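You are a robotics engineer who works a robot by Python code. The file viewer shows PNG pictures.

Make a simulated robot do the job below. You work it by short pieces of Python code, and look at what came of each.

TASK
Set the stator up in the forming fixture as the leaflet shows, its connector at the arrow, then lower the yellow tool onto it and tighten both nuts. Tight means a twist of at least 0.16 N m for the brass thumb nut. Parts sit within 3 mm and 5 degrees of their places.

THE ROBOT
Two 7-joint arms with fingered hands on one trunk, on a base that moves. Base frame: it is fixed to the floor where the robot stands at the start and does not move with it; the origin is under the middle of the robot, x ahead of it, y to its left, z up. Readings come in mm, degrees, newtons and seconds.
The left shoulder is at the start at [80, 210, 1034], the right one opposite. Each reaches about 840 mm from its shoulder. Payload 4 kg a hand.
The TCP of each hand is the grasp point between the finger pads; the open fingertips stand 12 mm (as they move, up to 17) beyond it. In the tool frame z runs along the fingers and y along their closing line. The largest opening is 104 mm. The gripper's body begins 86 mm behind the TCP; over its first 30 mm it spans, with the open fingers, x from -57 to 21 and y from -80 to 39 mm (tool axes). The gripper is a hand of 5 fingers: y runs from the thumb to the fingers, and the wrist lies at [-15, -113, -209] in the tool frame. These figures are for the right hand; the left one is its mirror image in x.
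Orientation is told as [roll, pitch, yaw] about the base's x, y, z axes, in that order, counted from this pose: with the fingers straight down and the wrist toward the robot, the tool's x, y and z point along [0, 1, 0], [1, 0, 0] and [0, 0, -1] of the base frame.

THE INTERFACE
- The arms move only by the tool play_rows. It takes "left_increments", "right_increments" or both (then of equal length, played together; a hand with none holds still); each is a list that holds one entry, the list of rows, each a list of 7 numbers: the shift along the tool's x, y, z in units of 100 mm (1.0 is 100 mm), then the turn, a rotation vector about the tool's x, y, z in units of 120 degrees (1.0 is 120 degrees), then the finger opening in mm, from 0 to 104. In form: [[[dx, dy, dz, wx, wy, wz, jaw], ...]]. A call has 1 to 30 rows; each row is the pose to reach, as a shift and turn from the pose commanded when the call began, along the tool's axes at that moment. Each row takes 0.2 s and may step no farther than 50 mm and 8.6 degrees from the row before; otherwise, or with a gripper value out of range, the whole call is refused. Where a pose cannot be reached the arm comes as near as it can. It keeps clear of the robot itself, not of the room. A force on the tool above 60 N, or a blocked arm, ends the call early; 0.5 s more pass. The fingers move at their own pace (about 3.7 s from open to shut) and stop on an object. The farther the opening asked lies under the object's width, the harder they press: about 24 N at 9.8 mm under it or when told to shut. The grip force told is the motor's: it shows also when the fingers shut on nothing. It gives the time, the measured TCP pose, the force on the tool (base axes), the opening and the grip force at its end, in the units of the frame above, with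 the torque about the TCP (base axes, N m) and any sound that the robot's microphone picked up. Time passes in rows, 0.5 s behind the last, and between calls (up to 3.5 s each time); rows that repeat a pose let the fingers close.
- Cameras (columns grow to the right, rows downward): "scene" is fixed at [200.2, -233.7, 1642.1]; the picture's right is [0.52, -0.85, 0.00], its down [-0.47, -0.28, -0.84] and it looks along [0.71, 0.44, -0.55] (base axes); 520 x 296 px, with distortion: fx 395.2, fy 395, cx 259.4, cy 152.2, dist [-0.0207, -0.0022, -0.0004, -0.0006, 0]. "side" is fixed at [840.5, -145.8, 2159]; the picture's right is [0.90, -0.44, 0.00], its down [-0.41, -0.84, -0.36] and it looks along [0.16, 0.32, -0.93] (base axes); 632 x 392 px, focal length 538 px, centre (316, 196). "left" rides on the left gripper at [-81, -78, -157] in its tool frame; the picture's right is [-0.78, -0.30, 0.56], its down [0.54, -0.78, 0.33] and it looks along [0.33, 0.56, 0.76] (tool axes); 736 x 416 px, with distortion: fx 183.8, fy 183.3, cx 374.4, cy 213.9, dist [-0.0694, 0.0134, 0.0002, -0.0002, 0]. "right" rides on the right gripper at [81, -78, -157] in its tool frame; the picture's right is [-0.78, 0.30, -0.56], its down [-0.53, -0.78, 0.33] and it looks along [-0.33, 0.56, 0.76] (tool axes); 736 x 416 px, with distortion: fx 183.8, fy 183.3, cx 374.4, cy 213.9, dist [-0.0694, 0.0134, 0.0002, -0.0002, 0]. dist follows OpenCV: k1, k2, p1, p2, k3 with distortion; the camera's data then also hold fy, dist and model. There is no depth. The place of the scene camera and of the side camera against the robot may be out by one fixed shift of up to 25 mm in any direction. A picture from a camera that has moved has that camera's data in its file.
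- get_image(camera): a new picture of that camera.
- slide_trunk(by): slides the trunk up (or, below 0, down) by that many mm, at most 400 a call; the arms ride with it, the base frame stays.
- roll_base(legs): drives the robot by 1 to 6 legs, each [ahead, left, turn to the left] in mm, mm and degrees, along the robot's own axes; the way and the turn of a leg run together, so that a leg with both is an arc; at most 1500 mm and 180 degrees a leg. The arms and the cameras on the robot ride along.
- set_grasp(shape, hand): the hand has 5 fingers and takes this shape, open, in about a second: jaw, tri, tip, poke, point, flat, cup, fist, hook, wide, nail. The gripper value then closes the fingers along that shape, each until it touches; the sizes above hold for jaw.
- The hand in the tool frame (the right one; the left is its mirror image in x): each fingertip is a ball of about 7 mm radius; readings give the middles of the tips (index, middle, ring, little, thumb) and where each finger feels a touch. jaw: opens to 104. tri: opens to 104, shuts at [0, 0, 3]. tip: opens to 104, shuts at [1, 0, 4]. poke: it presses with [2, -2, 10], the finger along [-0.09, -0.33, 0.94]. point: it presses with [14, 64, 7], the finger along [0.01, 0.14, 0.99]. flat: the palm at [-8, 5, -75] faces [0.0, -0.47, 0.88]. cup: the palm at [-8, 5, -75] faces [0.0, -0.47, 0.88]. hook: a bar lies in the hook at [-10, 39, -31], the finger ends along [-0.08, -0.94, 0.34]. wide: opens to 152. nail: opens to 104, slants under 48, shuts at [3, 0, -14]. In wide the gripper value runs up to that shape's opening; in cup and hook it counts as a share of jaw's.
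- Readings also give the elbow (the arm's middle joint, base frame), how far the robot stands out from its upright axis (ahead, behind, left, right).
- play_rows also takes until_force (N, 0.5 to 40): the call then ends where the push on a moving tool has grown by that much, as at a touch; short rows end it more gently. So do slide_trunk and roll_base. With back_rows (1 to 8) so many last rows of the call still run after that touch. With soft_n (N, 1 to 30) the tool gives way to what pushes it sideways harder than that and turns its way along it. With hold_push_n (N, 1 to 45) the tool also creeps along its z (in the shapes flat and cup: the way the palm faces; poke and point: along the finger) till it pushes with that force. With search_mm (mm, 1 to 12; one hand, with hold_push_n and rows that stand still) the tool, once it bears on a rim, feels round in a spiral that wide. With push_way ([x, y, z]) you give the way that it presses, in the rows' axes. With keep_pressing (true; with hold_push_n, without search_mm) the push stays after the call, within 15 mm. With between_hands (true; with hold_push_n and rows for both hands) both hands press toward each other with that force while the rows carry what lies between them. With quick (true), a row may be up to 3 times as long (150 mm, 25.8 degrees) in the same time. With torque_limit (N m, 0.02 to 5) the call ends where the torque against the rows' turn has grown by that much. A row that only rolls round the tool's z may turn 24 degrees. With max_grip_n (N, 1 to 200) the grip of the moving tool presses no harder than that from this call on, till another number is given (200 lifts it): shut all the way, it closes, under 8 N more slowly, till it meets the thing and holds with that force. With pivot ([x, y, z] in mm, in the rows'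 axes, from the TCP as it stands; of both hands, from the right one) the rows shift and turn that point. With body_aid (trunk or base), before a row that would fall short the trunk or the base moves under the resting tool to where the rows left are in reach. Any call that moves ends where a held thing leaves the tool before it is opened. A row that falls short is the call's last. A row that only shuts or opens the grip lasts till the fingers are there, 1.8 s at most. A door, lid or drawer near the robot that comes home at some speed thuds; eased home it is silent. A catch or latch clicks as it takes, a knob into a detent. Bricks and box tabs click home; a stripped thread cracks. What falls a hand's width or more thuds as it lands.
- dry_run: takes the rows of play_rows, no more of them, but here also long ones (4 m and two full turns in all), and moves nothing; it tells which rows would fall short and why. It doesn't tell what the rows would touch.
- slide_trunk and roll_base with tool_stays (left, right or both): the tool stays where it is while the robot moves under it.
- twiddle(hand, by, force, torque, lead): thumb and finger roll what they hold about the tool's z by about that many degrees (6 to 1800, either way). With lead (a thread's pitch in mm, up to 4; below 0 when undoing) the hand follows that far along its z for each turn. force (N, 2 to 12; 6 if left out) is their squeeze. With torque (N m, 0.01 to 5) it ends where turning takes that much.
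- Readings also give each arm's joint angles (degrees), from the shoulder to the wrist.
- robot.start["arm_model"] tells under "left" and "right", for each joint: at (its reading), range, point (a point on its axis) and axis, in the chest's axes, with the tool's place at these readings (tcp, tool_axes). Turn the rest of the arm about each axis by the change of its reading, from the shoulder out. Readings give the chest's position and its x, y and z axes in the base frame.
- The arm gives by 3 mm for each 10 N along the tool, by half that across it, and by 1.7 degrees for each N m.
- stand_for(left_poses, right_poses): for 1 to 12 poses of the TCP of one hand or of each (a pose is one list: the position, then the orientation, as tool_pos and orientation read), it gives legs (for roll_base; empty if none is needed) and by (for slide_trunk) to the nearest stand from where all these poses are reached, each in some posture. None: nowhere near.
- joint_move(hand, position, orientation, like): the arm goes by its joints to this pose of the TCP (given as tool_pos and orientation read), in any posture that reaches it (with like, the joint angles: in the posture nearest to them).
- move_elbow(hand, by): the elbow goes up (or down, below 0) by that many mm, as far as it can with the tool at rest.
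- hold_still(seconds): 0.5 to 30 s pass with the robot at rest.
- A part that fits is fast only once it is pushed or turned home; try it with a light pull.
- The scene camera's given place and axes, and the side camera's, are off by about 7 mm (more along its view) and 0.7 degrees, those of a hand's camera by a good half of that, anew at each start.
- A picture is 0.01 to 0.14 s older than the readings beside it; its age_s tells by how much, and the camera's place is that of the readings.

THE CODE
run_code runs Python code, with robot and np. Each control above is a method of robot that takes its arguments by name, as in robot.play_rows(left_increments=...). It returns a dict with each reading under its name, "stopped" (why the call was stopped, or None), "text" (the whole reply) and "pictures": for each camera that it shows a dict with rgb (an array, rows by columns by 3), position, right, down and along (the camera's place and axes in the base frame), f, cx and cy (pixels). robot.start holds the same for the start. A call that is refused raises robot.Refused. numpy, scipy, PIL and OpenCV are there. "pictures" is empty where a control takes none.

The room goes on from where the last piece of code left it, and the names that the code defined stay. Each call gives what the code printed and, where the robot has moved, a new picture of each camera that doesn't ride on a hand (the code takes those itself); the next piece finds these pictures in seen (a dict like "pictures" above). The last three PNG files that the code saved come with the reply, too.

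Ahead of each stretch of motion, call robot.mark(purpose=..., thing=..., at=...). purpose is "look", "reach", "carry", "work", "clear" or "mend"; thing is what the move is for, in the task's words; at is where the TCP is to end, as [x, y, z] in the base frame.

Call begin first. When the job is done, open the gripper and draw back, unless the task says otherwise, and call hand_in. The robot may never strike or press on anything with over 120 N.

Request:
begin()

```text
The code runs in /workdir/runs/start0.
time_s: 0.0
left_tool_pos: [478.9, 349.3, 1006.2]
left_orientation: [-0.2, 0.1, 0.0]
left_ft_force: [-0.5, 0.0, -0.6]
left_torque: [-0.01, -0.01, 0.0]
left_opening: 103.8
left_finger_force: 0.1
left_shape: jaw
left_fingertips: [[-5.9, 57.5, 3.1], [10.9, 59.0, 4.2], [27.9, 60.0, -0.4], [42.9, 56.6, -19.7], [0.5, -59.0, 2.4]]
left_joint angles: [53.6, 77.9, -29.7, 96.6, 58.5, -115.4, 15.2]
left_elbow: [244.5, 448.3, 953.8]
right_tool_pos: [421.4, -70.5, 1016.1]
right_orientation: [0.0, 0.1, 0.0]
right_ft_force: [-0.2, -0.5, 0.3]
right_torque: [-0.01, 0.03, -0.01]
right_opening: 103.5
right_finger_force: 0.0
right_shape: jaw
right_fingertips: [[6.0, 58.4, 2.9], [-11.7, 59.3, 4.0], [-28.0, 59.4, 0.5], [-42.6, 56.9, -19.8], [0.2, -59.2, 2.1]]
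right_joint angles: [-62.9, 83.5, 33.9, 107.8, -74.3, -115.3, -28.6]
right_elbow: [204.5, 57.9, 981.6]
trunk travel left (down, up): [-409.0, 431.0]
robot x, y, heading: [1.4, -0.8, 0.0]
stands out: [555.0, 270.0, 522.0, 295.0]
chest position: [3.1, 0.8, 1034.9]
chest axes: [[1.0, 0.0, -0.0023], [0.0, 1.0, -0.0016], [0.0023, 0.0016, 1.0]]
at 0 s; pictures: scene, side
```

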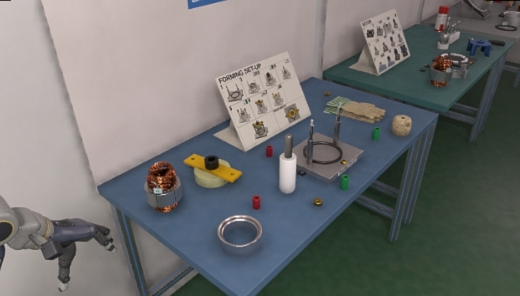

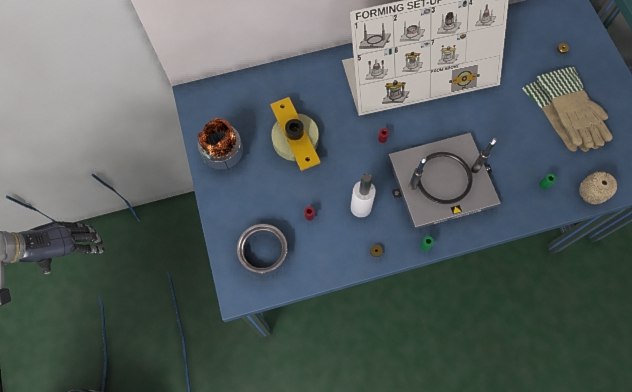

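```python
import cv2, json
from PIL import Image
print(robot.start.keys())
print(robot.start['arm_model'])
for k,p in robot.start['pictures'].items():
    print(k,{a:(b if a!='rgb' else b.shape) for a,b in p.items()})
def up(rgb,name,s=3,box=None):
    if box: rgb=rgb[box[1]:box[3],box[0]:box[2]]
    Image.fromarray(rgb).resize((int(rgb.shape[1]*s),int(rgb.shape[0]*s)),Image.LANCZOS).save(name)
P0=robot.start['pictures']
up(P0['scene']['rgb'],'a.png',3)
up(P0['side']['rgb'],'b.png',3)
up(P0['side']['rgb'],'c.png',8,(335,0,520,125))
```

```text
dict_keys(['stopped', 'text', 'time_s', 'left_tool_pos', 'left_orientation', 'left_ft_force', 'left_torque', 'left_opening', 'left_finger_force', 'left_shape', 'left_fingertips', 'left_joint angles', 'left_elbow', 'right_tool_pos', 'right_orientation', 'right_ft_force', 'right_torque', 'right_opening', 'right_finger_force', 'right_shape', 'right_fingertips', 'right_joint angles', 'right_elbow', 'trunk travel left (down, up)', 'robot x, y, heading', 'stands out', 'chest position', 'chest axes', 'pictures', 'arm_model'])
{'left': {'at': [53.59, 77.88, -29.75, 96.59, 58.53, -115.37, 15.17], 'range': [[-107.0, 107.0], [-66.0, 124.0], [-147.0, 147.0], [2.0, 147.0], [-164.0, 164.0], [-115.0, 115.0], [-172.0, 172.0]], 'point': [[77.4, 208.2, 70.6], [77.6, 208.3, 0.6], [129.9, 279.2, -18.0], [241.7, 447.5, -78.6], [270.8, 409.3, 6.9], [359.7, 360.6, 184.0], [402.0, 360.7, 128.2]], 'axis': [[-0.0023, -0.0016, 1.0], [0.8048, -0.5935, 0.0009], [-0.5808, -0.7872, 0.2074], [0.638, -0.5984, -0.4846], [-0.4356, 0.2385, -0.868], [-0.2085, -0.9648, -0.1604], [-0.6046, -0.0018, 0.7965]], 'slides': [False, False, False, False, False, False, False], 'tcp': [473.9, 346.1, -24.9], 'tool_axes': [[0.0, 1.0, 0.0023], [1.0, 0.0, 0.0035], [0.0035, 0.0023, -1.0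]]}, 'right': {'at': [-62.92, 83.49, 33.94, 107.83, -74.32, -115.32, -28.62], 'range': [[-107.0, 107.0], [-66.0, 124.0], [-147.0, 147.0], [2.0, 147.0], [-164.0, 164.0], [-115.0, 115.0], [-172.0, 172.0]], 'point': [[77.4, -211.8, 69.9], [77.6, -211.7, -0.1], [118.3, -132.0, -10.0], [202.6, 57.2, -49.8], [226.6, -0.3, 25.9], [302.8, -88.9, 193.1], [345.1, -88.8, 137.4]], 'axis': [[0.0023, 0.0016, -1.0], [0.8903, -0.4553, 0.0013], [0.4526, 0.8848, -0.1108], [0.7111, -0.4331, -0.5538], [0.3736, -0.4345, 0.8195], [-0.3812, -0.8774, -0.2914], [0.6046, 0.0018, -0.7965]], 'slides': [False, False, False, False, False, False, False], 'tcp': [417.0, -73.5, -15.7], 'tool_axes': [[-0.0003, 1.0, 0.002], [1.0, 0.0003, 0.0035], [0.0035, 0.002, -1.0]]}}
scene {'position': array([ 200.2, -233.7, 1642.1]), 'right': array([ 0.5222, -0.8528,  0.    ]), 'down': array([-0.4654, -0.285 , -0.838 ]), 'along': array([ 0.7146,  0.4376, -0.5457]), 'f': 395.2, 'cx': 259.4, 'cy': 152.2, 'fy': 395.0, 'dist': array([-0.0207, -0.0022, -0.0004, -0.0006,  0.    ]), 'model': 'radial', 'age_s': 0.114, 'rgb': (296, 520, 3)}
right {'position': array([ 343.5,   10.6, 1173.1]), 'right': array([ 0.296 , -0.7744,  0.5591]), 'down': array([-0.7766, -0.5359, -0.3311]), 'along': array([ 0.556 , -0.3362, -0.7601]), 'f': 183.8, 'cx': 374.4, 'cy': 213.9, 'fy': 183.3, 'dist': array([-0.0694,  0.0134,  0.0002, -0.0002,  0.    ]), 'model': 'radial', 'age_s': 0.101, 'rgb': (416, 736, 3)}
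left {'position': array([ 400.1,  267.9, 1161.4]), 'right': array([-0.296 , -0.7762, -0.5567]), 'down': array([-0.7766,  0.5349, -0.3329]), 'along': array([ 0.5562,  0.3338, -0.7611]), 'f': 183.8, 'cx': 374.4, 'cy': 213.9, 'fy': 183.3, 'dist': array([-0.0694,  0.0134,  0.0002, -0.0002,  0.    ]), 'model': 'radial', 'age_s': 0.095, 'rgb': (416, 736, 3)}
side {'position': array([ 840.5, -145.8, 2159. ]), 'right': array([ 0.8992, -0.4375,  0.    ]), 'down': array([-0.4082, -0.8388, -0.3602]), 'along': array([ 0.1576,  0.3239, -0.9329]), 'f': 538.5, 'cx': 316.0, 'cy': 196.0, 'age_s': 0.095, 'rgb': (392, 632, 3)}
at 0 s; pictures: a.png, b.png, c.png
```

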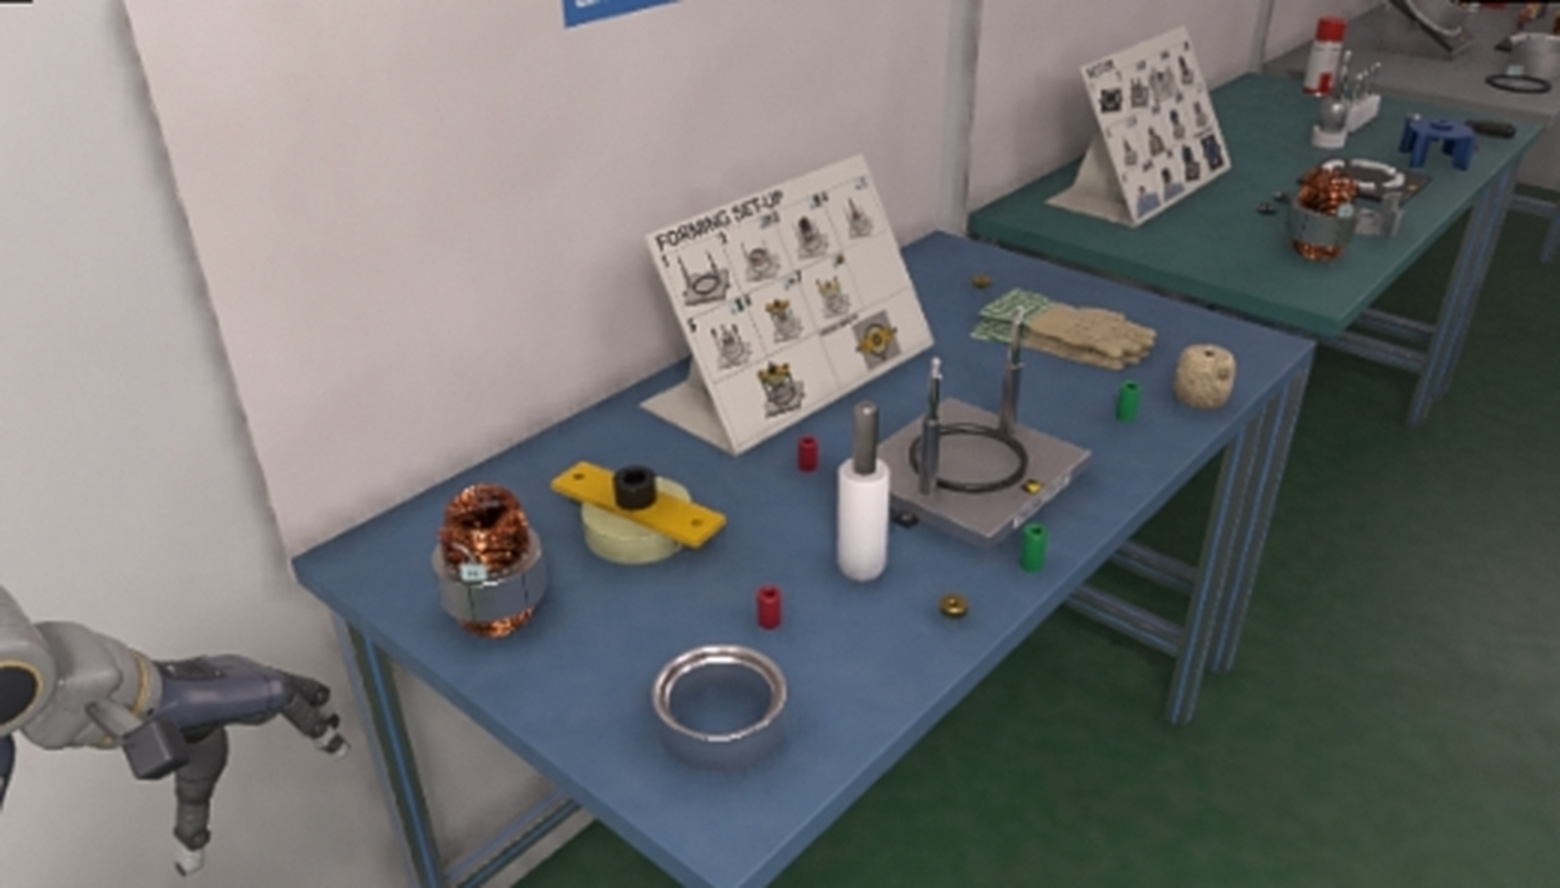

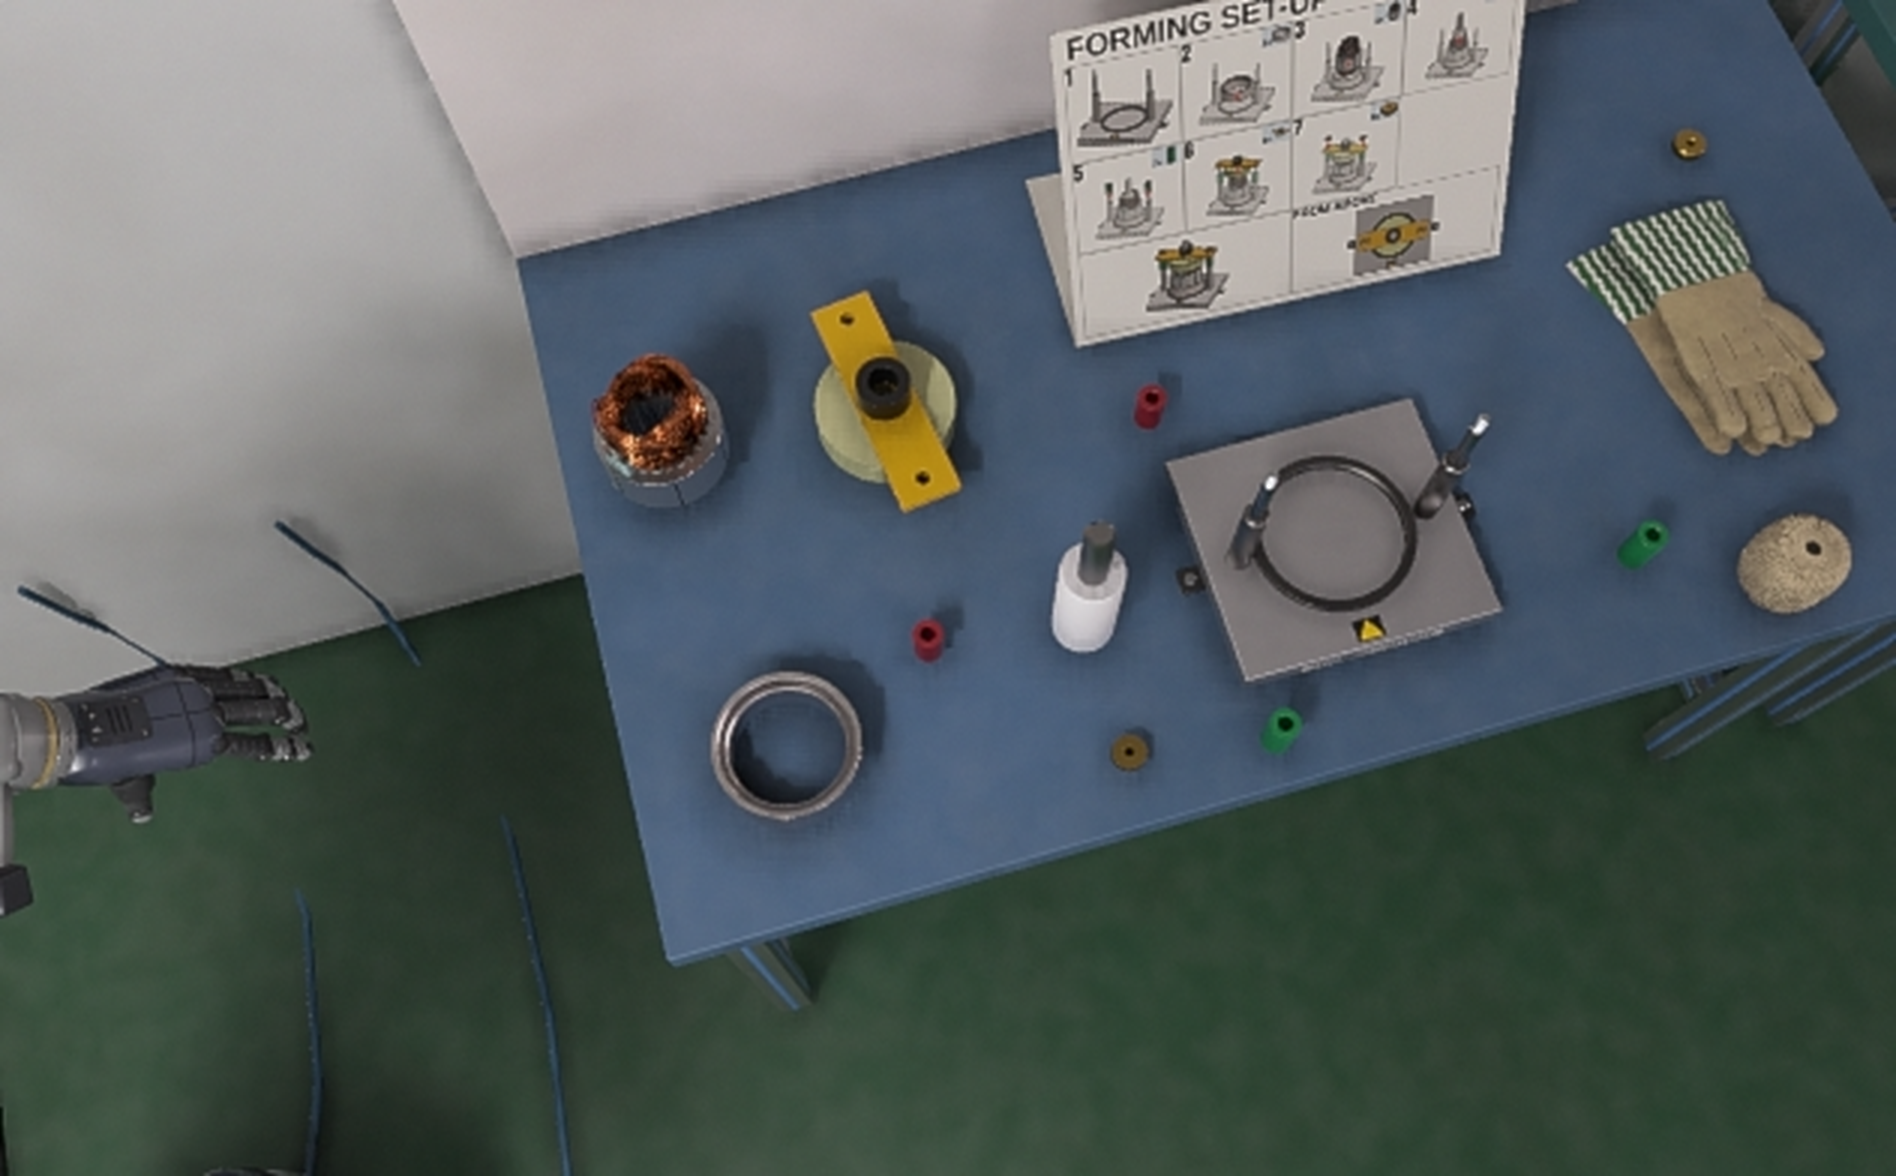

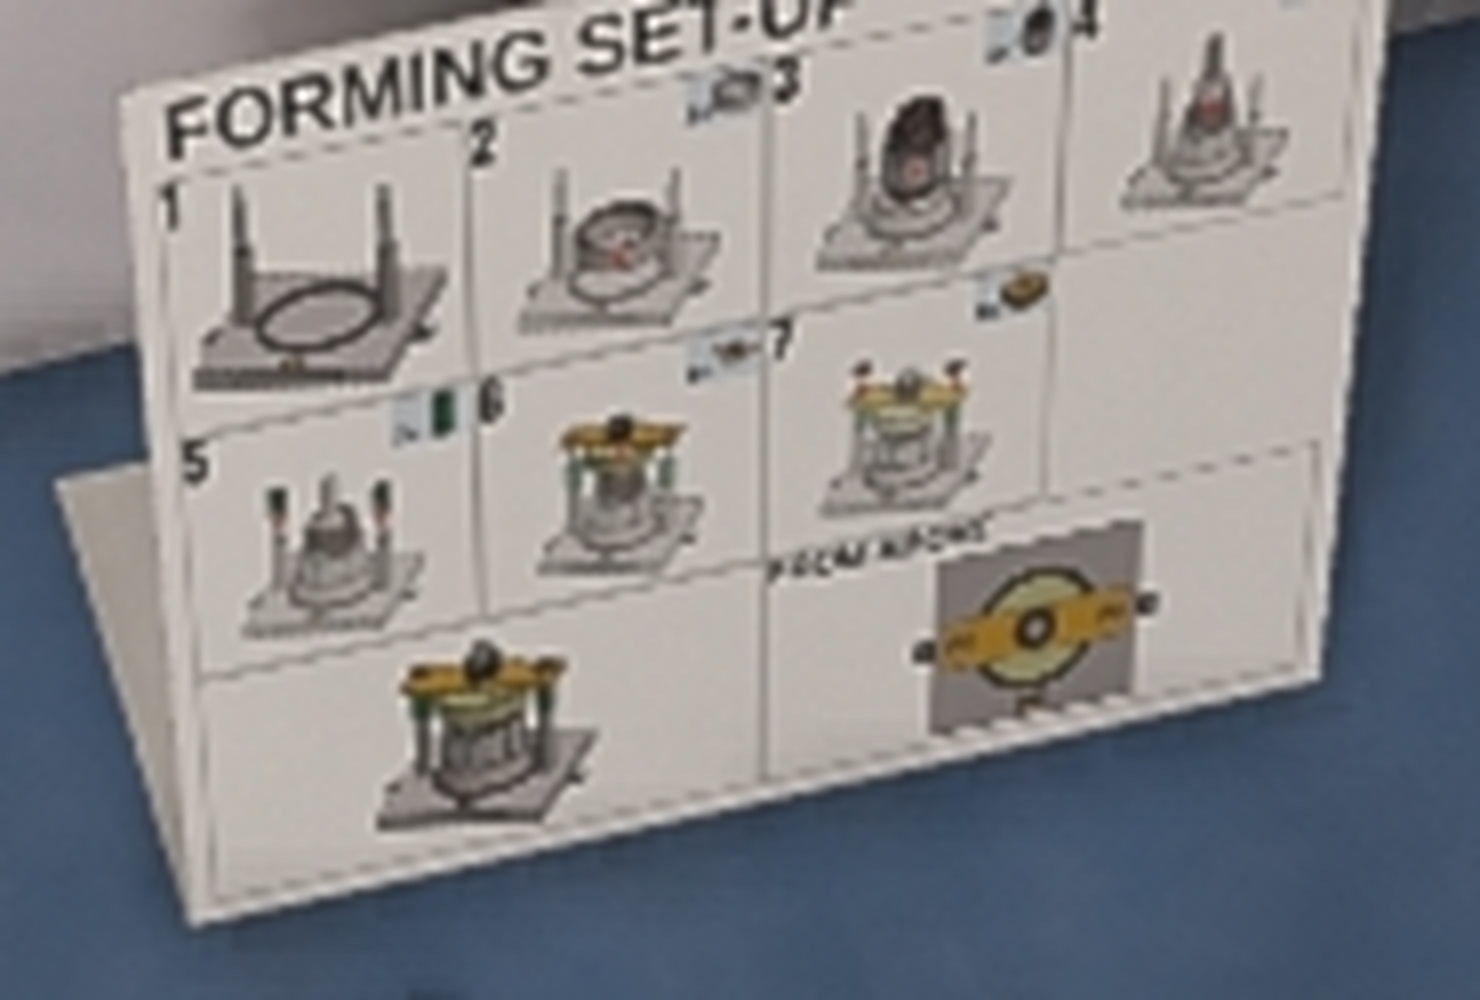

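```python
import time
def grab(cam,n=1):
    acc=None
    for i in range(n):
        r=robot.get_image(camera=cam); p=r['pictures'][cam]
        acc=p['rgb'].astype(float) if acc is None else acc+p['rgb']
    p=dict(p); p['rgbf']=acc/n; p['rgb']=np.clip(acc/n+0.5,0,255).astype(np.uint8)
    return p
t=time.time()
r=robot.get_image(camera='side'); print(r['text']); print(r.keys())
S0=grab('scene',8); D0=grab('side',8); L0=grab('left',2); R0=grab('right',2)
print(time.time()-t)
up(L0['rgb'],'a.png',2); up(R0['rgb'],'b.png',2); up(S0['rgb'],'c.png',10,(205,40,320,155))
```

```text
taken
dict_keys(['stopped', 'text', 'taken', 'pictures'])
9.363245725631714
at 0 s; pictures: a.png, b.png, c.png
```

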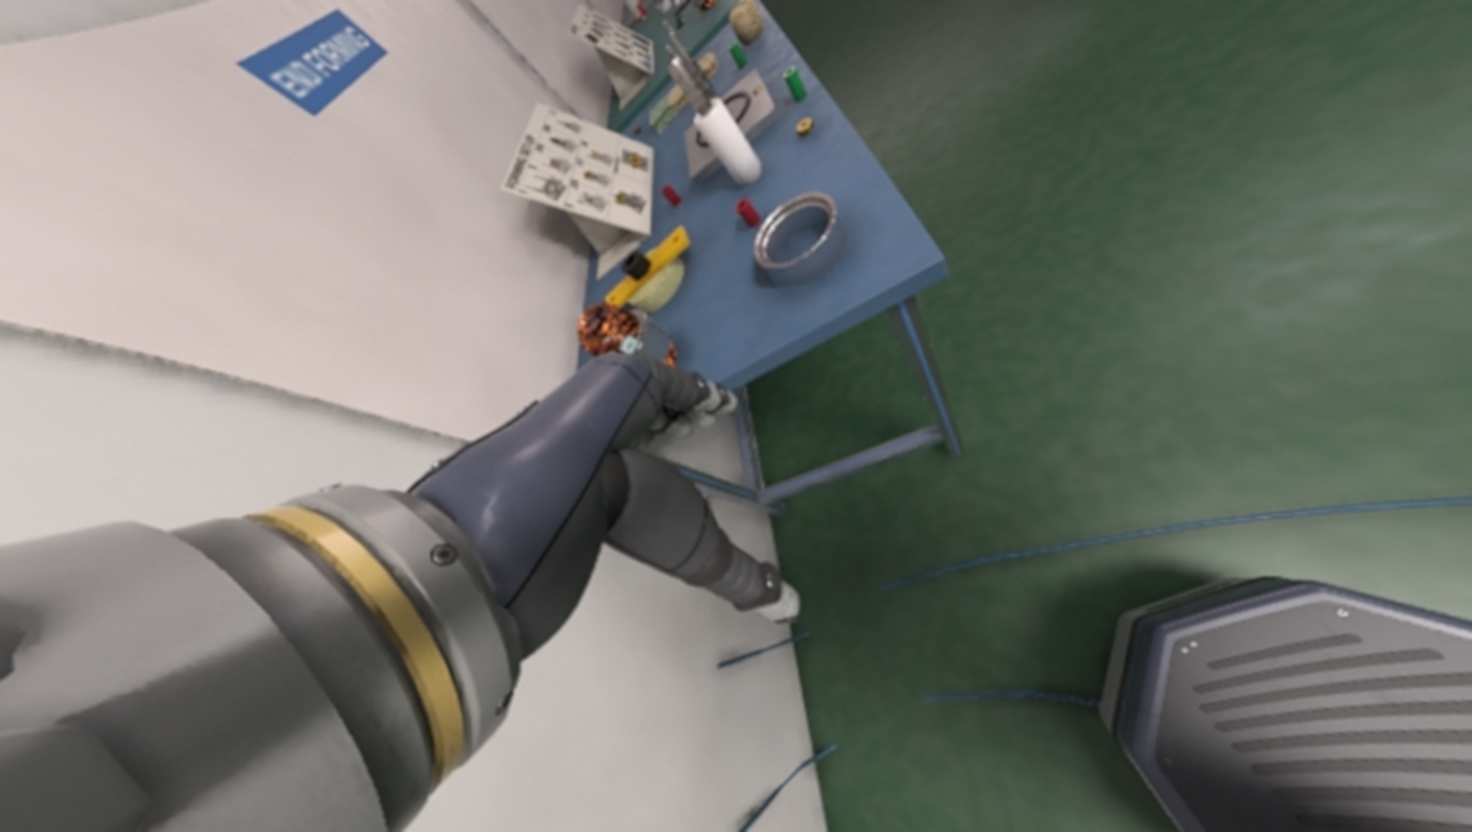

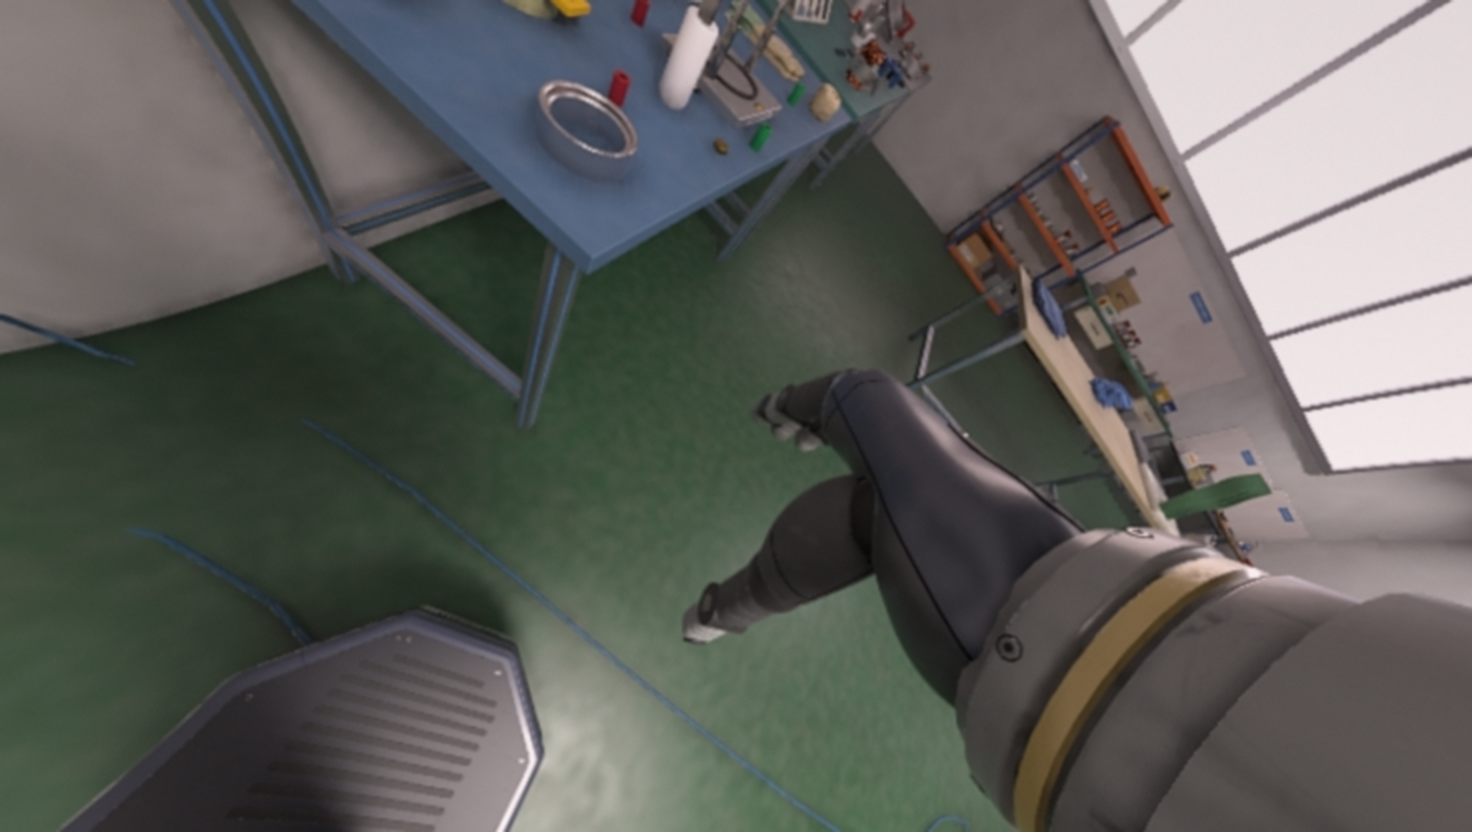

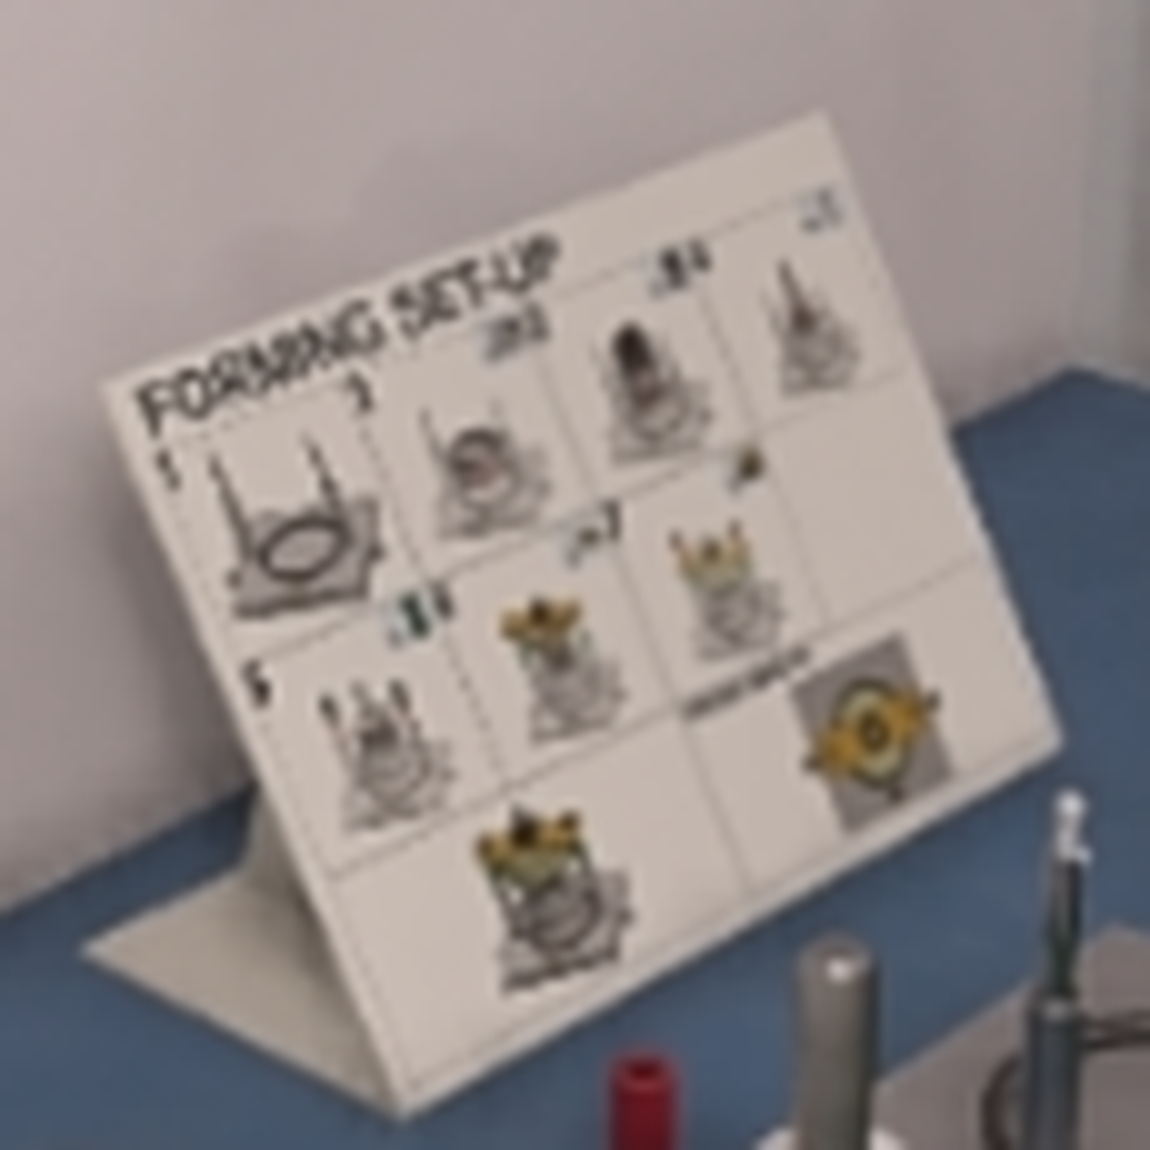

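```python
from scipy.spatial.transform import Rotation as Rot
from scipy.optimize import least_squares
from PIL import ImageDraw
np.set_printoptions(precision=2,suppress=True,linewidth=160)
def camR(p):
    M=np.array([p['right'],p['down'],p['along']],float)
    u,s,vt=np.linalg.svd(M); return u@vt
def Kd(p):
    K=np.array([[p['f'],0,p['cx']],[0,p.get('fy',p['f']),p['cy']],[0,0,1.]])
    return K,np.array(p.get('dist',np.zeros(5)),float)
def proj(p,X):
    X=np.atleast_2d(np.array(X,float)); Xc=(X-p['position'])@camR(p).T
    K,d=Kd(p); x=Xc[:,0]/Xc[:,2]; y=Xc[:,1]/Xc[:,2]; r2=x*x+y*y
    k=1+d[0]*r2+d[1]*r2**2+d[4]*r2**3
    xd=x*k+2*d[2]*x*y+d[3]*(r2+2*x*x); yd=y*k+d[2]*(r2+2*y*y)+2*d[3]*x*y
    return np.c_[K[0,0]*xd+K[0,2],K[1,1]*yd+K[1,2]]
def ray(p,uv):
    K,d=Kd(p)
    xy=cv2.undistortPointsIter(np.array(uv,float).reshape(-1,1,2),K,d,None,None,(cv2.TERM_CRITERIA_COUNT|cv2.TERM_CRITERIA_EPS,100,1e-9)).reshape(-1,2)
    v=np.c_[xy,np.ones(len(xy))]@camR(p); v/=np.linalg.norm(v,axis=1)[:,None]
    return v if len(v)>1 else v[0]
def onz(p,uv,z):
    v=ray(p,uv); t=(z-p['position'][2])/v[...,2]
    return p['position']+v*np.asarray(t)[...,None]
def tri(obs):
    A=np.zeros((3,3));b=np.zeros(3)
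    for p,uv in obs:
        v=ray(p,uv); M=np.eye(3)-np.outer(v,v); A+=M; b+=M@p['position']
    X=np.linalg.solve(A,b)
    e=[np.linalg.norm(np.cross(X-p['position'],ray(p,uv))) for p,uv in obs]
    return X,np.round(e,1)
def crop(p,box,s=8,step=10,pts=None,lines=None,gain=1.0):
    rgb=p['rgb'] if isinstance(p,dict) else p
    x0,y0,x1,y1=[int(v) for v in box]
    x0=max(x0,0);y0=max(y0,0);x1=min(x1,rgb.shape[1]);y1=min(y1,rgb.shape[0])
    c=np.clip(rgb[y0:y1,x0:x1].astype(float)*gain,0,255).astype(np.uint8)
    im=Image.fromarray(c).resize((int((x1-x0)*s),int((y1-y0)*s)),Image.BICUBIC)
    d=ImageDraw.Draw(im)
    f=lambda u,v:((u-x0+0.5)*s,(v-y0+0.5)*s)
    if step:
        for u in range((x0//step+1)*step,x1,step):
            X=f(u,0)[0]; d.line([X,0,X,8],fill=(255,255,0)); d.text((X+2,8),str(u),fill=(255,255,0))
            for v in range((y0//step+1)*step,y1,step):
                Y=f(0,v)[1]; d.line([X-1,Y,X+1,Y],fill=(255,255,0)); d.line([X,Y-1,X,Y+1],fill=(255,255,0))
        for v in range((y0//step+1)*step,y1,step):
            Y=f(0,v)[1]; d.line([0,Y,8,Y],fill=(255,255,0)); d.text((9,Y-5),str(v),fill=(255,255,0))
    if pts is not None:
        for u,v in pts:
            X,Y=f(u,v); d.line([X-5,Y,X+5,Y],fill=(255,0,255)); d.line([X,Y-5,X,Y+5],fill=(255,0,255))
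    if lines is not None:
        cols=[(0,255,255),(255,0,255),(0,255,0),(255,128,0)]
        for i,L in enumerate(lines):
            d.line([f(u,v) for u,v in L],fill=cols[i%4])
    return im
def sheet(ims,name,cols=2):
    w=max(i.width for i in ims);h=max(i.height for i in ims); rows=(len(ims)+cols-1)//cols
    o=Image.new('RGB',(w*cols,h*rows))
    for k,i in enumerate(ims): o.paste(i,((k%cols)*w,(k//cols)*h))
    o.save(name)
def q(x,y,s=3): return ((x+0.5)/s-0.5,(y+0.5)/s-0.5)
feat={'tabBL':((293,560),(517,259)),'ringtop':((720,692),(787,745)),'red1':((769,592),(928,634)),'red2':((808,441),(1152,397)),
'gr1':((1036,530),(1286,722)),'gr2':((1131,386),(1653,534)),'nut1':((954,602),(1129,751)),'nut2':((981,279),(1690,143)),
'post1':((936,361),(1270,483)),'post2':((1021,311),(1482,422)),'mand':((866,408),(1100,533)),'knob':((635,475),(883,381)),
'h1':((578,477),(846,319)),'h2':((696,522),(923,478)),'plFL':((988,538),(1248,680)),'plFR':((1090,453),(1502,607)),'plBR':((955,398),(1411,400)),'arrow':((1033,487),(1368,629)),'lfL':((735,455),(1078,347)),'lfR':((934,343),(1500,255)),'ball':((1210,353),(1814,548))}
for k,(a,b) in feat.items():
    print(k,*tri([(S0,q(*a)),(D0,q(*b))]))
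crop(D0,(380,120,515,260),10).save('a.png')
crop(S0,(270,95,390,215),11).save('b.png')
sheet([crop(D0,(185,90,330,185),9),crop(S0,(135,145,250,220),11)],'c.png',1)
```

```text
tabBL [842.28 836.49 777.5 ] [1.9 1.9]
ringtop [878.72 247.83 832.52] [0.5 0.5]
red1 [1029.25  285.54  833.98] [1. 1.]
red2 [1316.91  405.74  829.52] [0.9 0.9]
gr1 [1264.96   78.31  847.03] [1.2 1.2]
gr2 [1642.95   87.09  847.04] [2.3 2.3]
nut1 [1141.8   120.42  812.01] [0.7 0.7]
nut2 [1952.26  435.27  801.31] [3.1 3.1]
post1 [1301.69  229.14 1002.12] [3.4 3.4]
post2 [1484.81  201.35  996.18] [1.5 1.5]
mand [1160.23  246.01 1007.36] [1.3 1.3]
knob [1092.55  509.38  869.2 ] [0.8 0.8]
h1 [1096.75  603.37  830.96] [0.4 0.4]
h2 [1089.32  421.34  836.69] [1.3 1.3]
plFL [1264.71  132.14  814.56] [2. 2.]
plFR [1501.18   92.01  815.37] [1.5 1.5]
plBR [1537.9   300.94  816.15] [0.9 0.9]
arrow [1381.13  124.39  821.22] [0.8 0.8]
lfL [1293.23  502.47  788.18] [1.6 1.6]
lfR [1713.36  410.47  792.82] [2.2 2.2]
ball [1744.37   11.33  872.77] [2.7 2.7]
at 0 s; pictures: a.png, b.png, c.png
```

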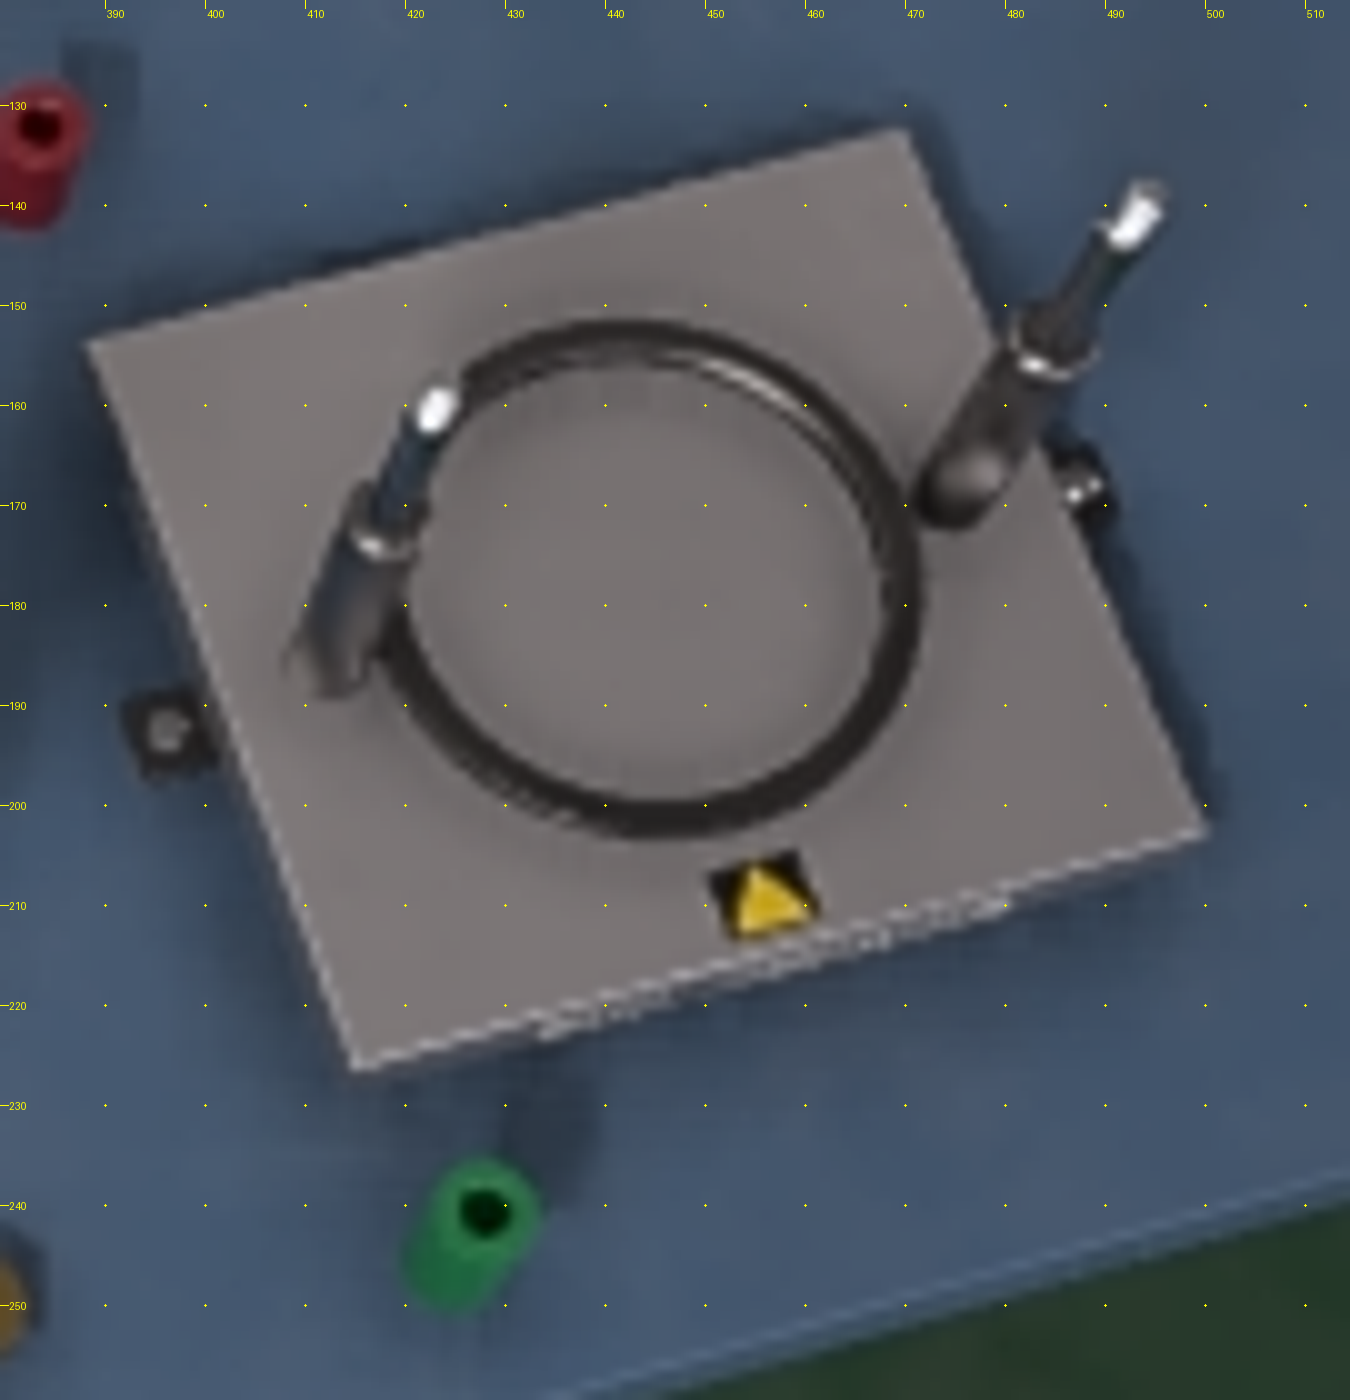

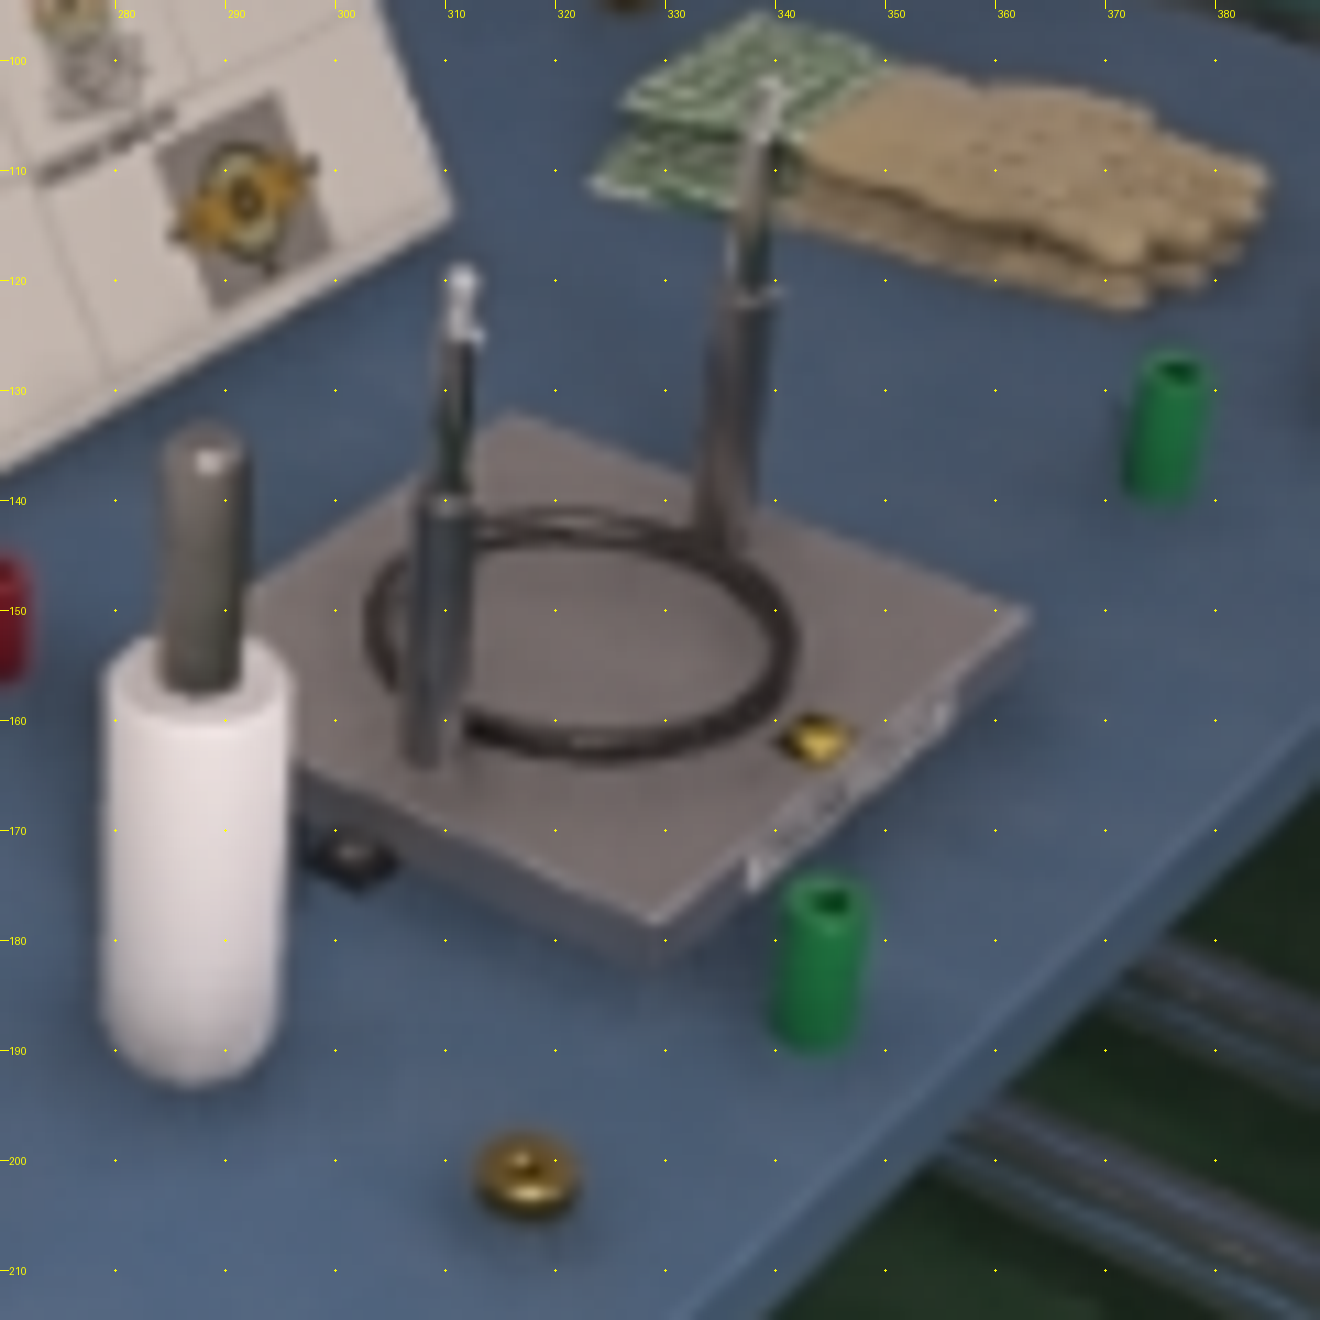

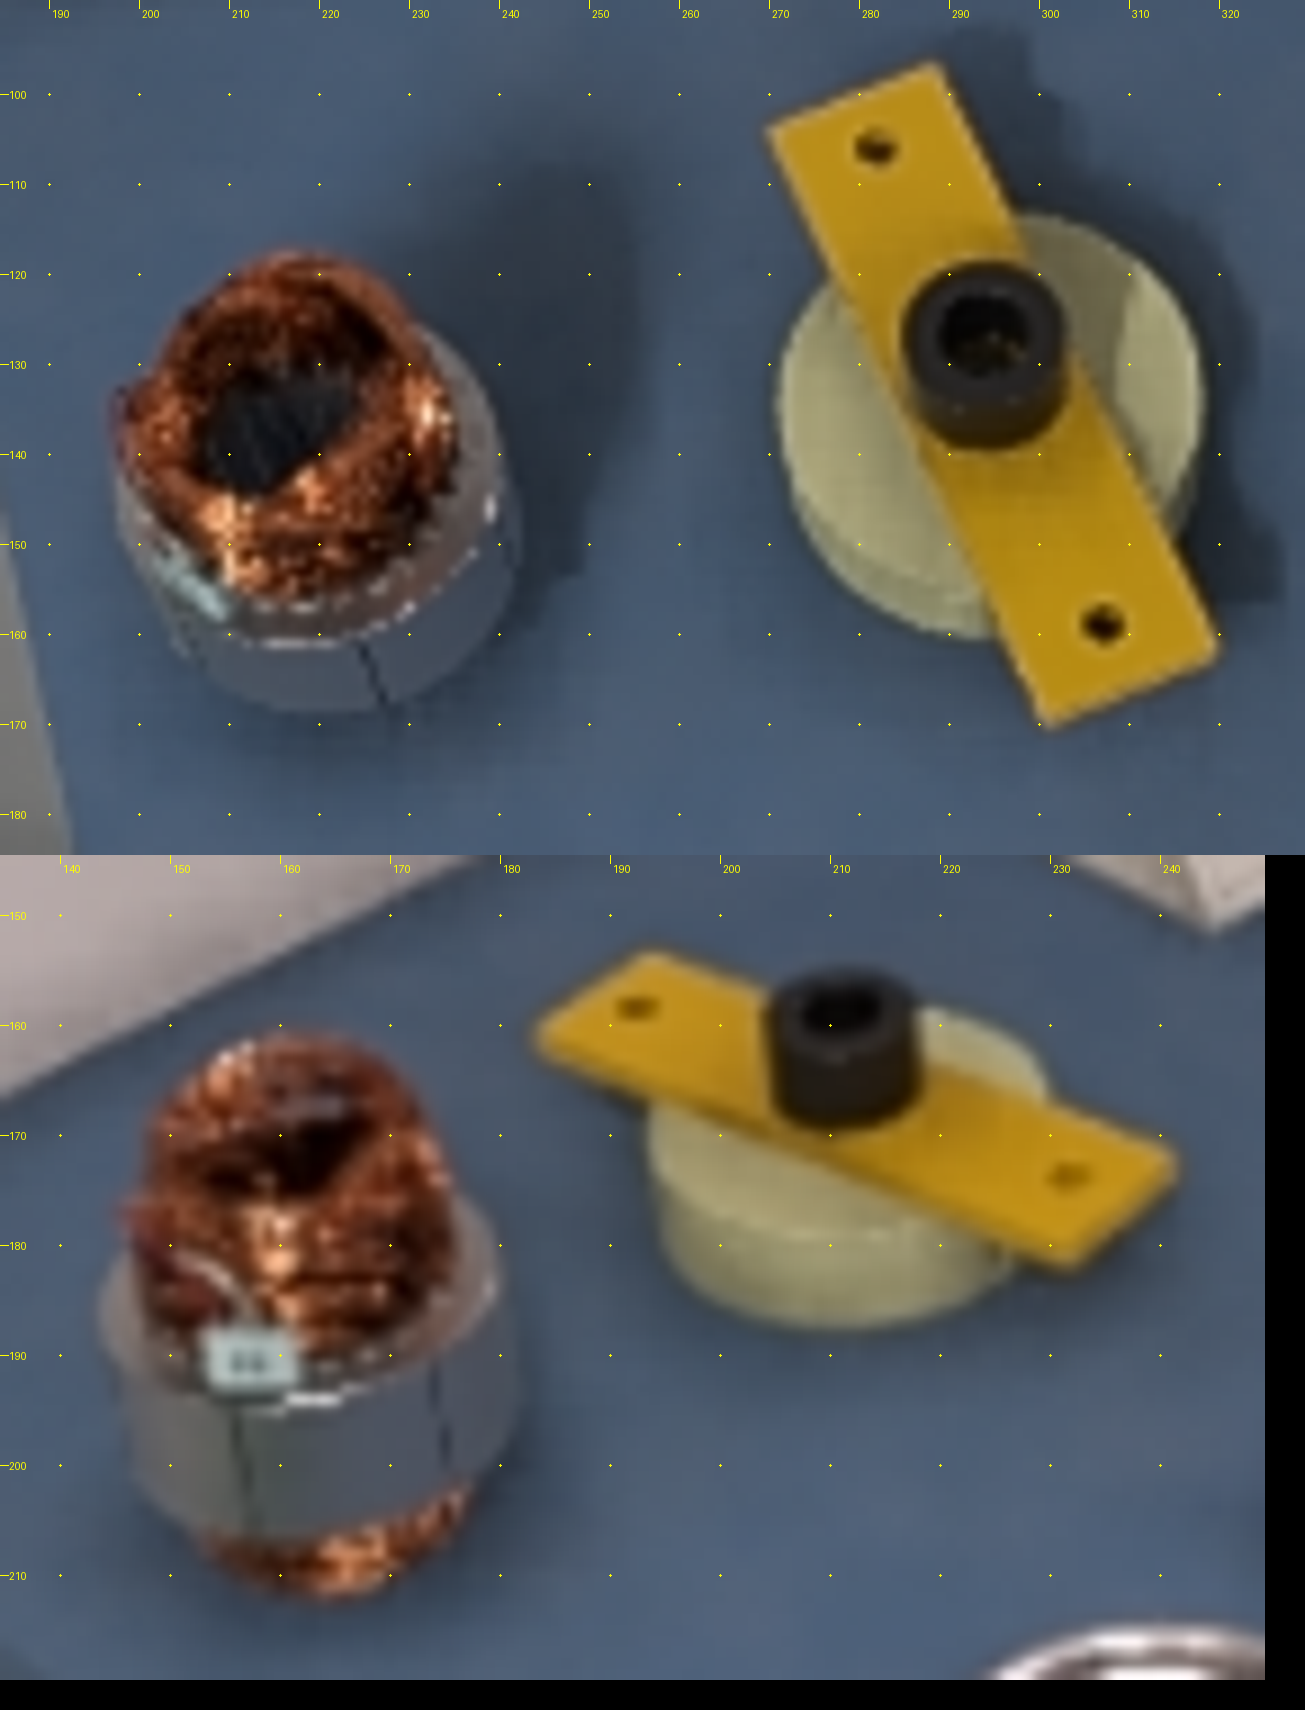

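```python
L0=grab('left',6); R0=grab('right',6)
sheet([crop(D0,(210,160,400,330),7),crop(S0,(205,185,335,265),10)],'a.png',1)
crop(L0,(270,0,480,200),7).save('b.png')
crop(R0,(240,0,440,145),8).save('c.png')
```

```text
at 0 s; pictures: b.png, c.png
```

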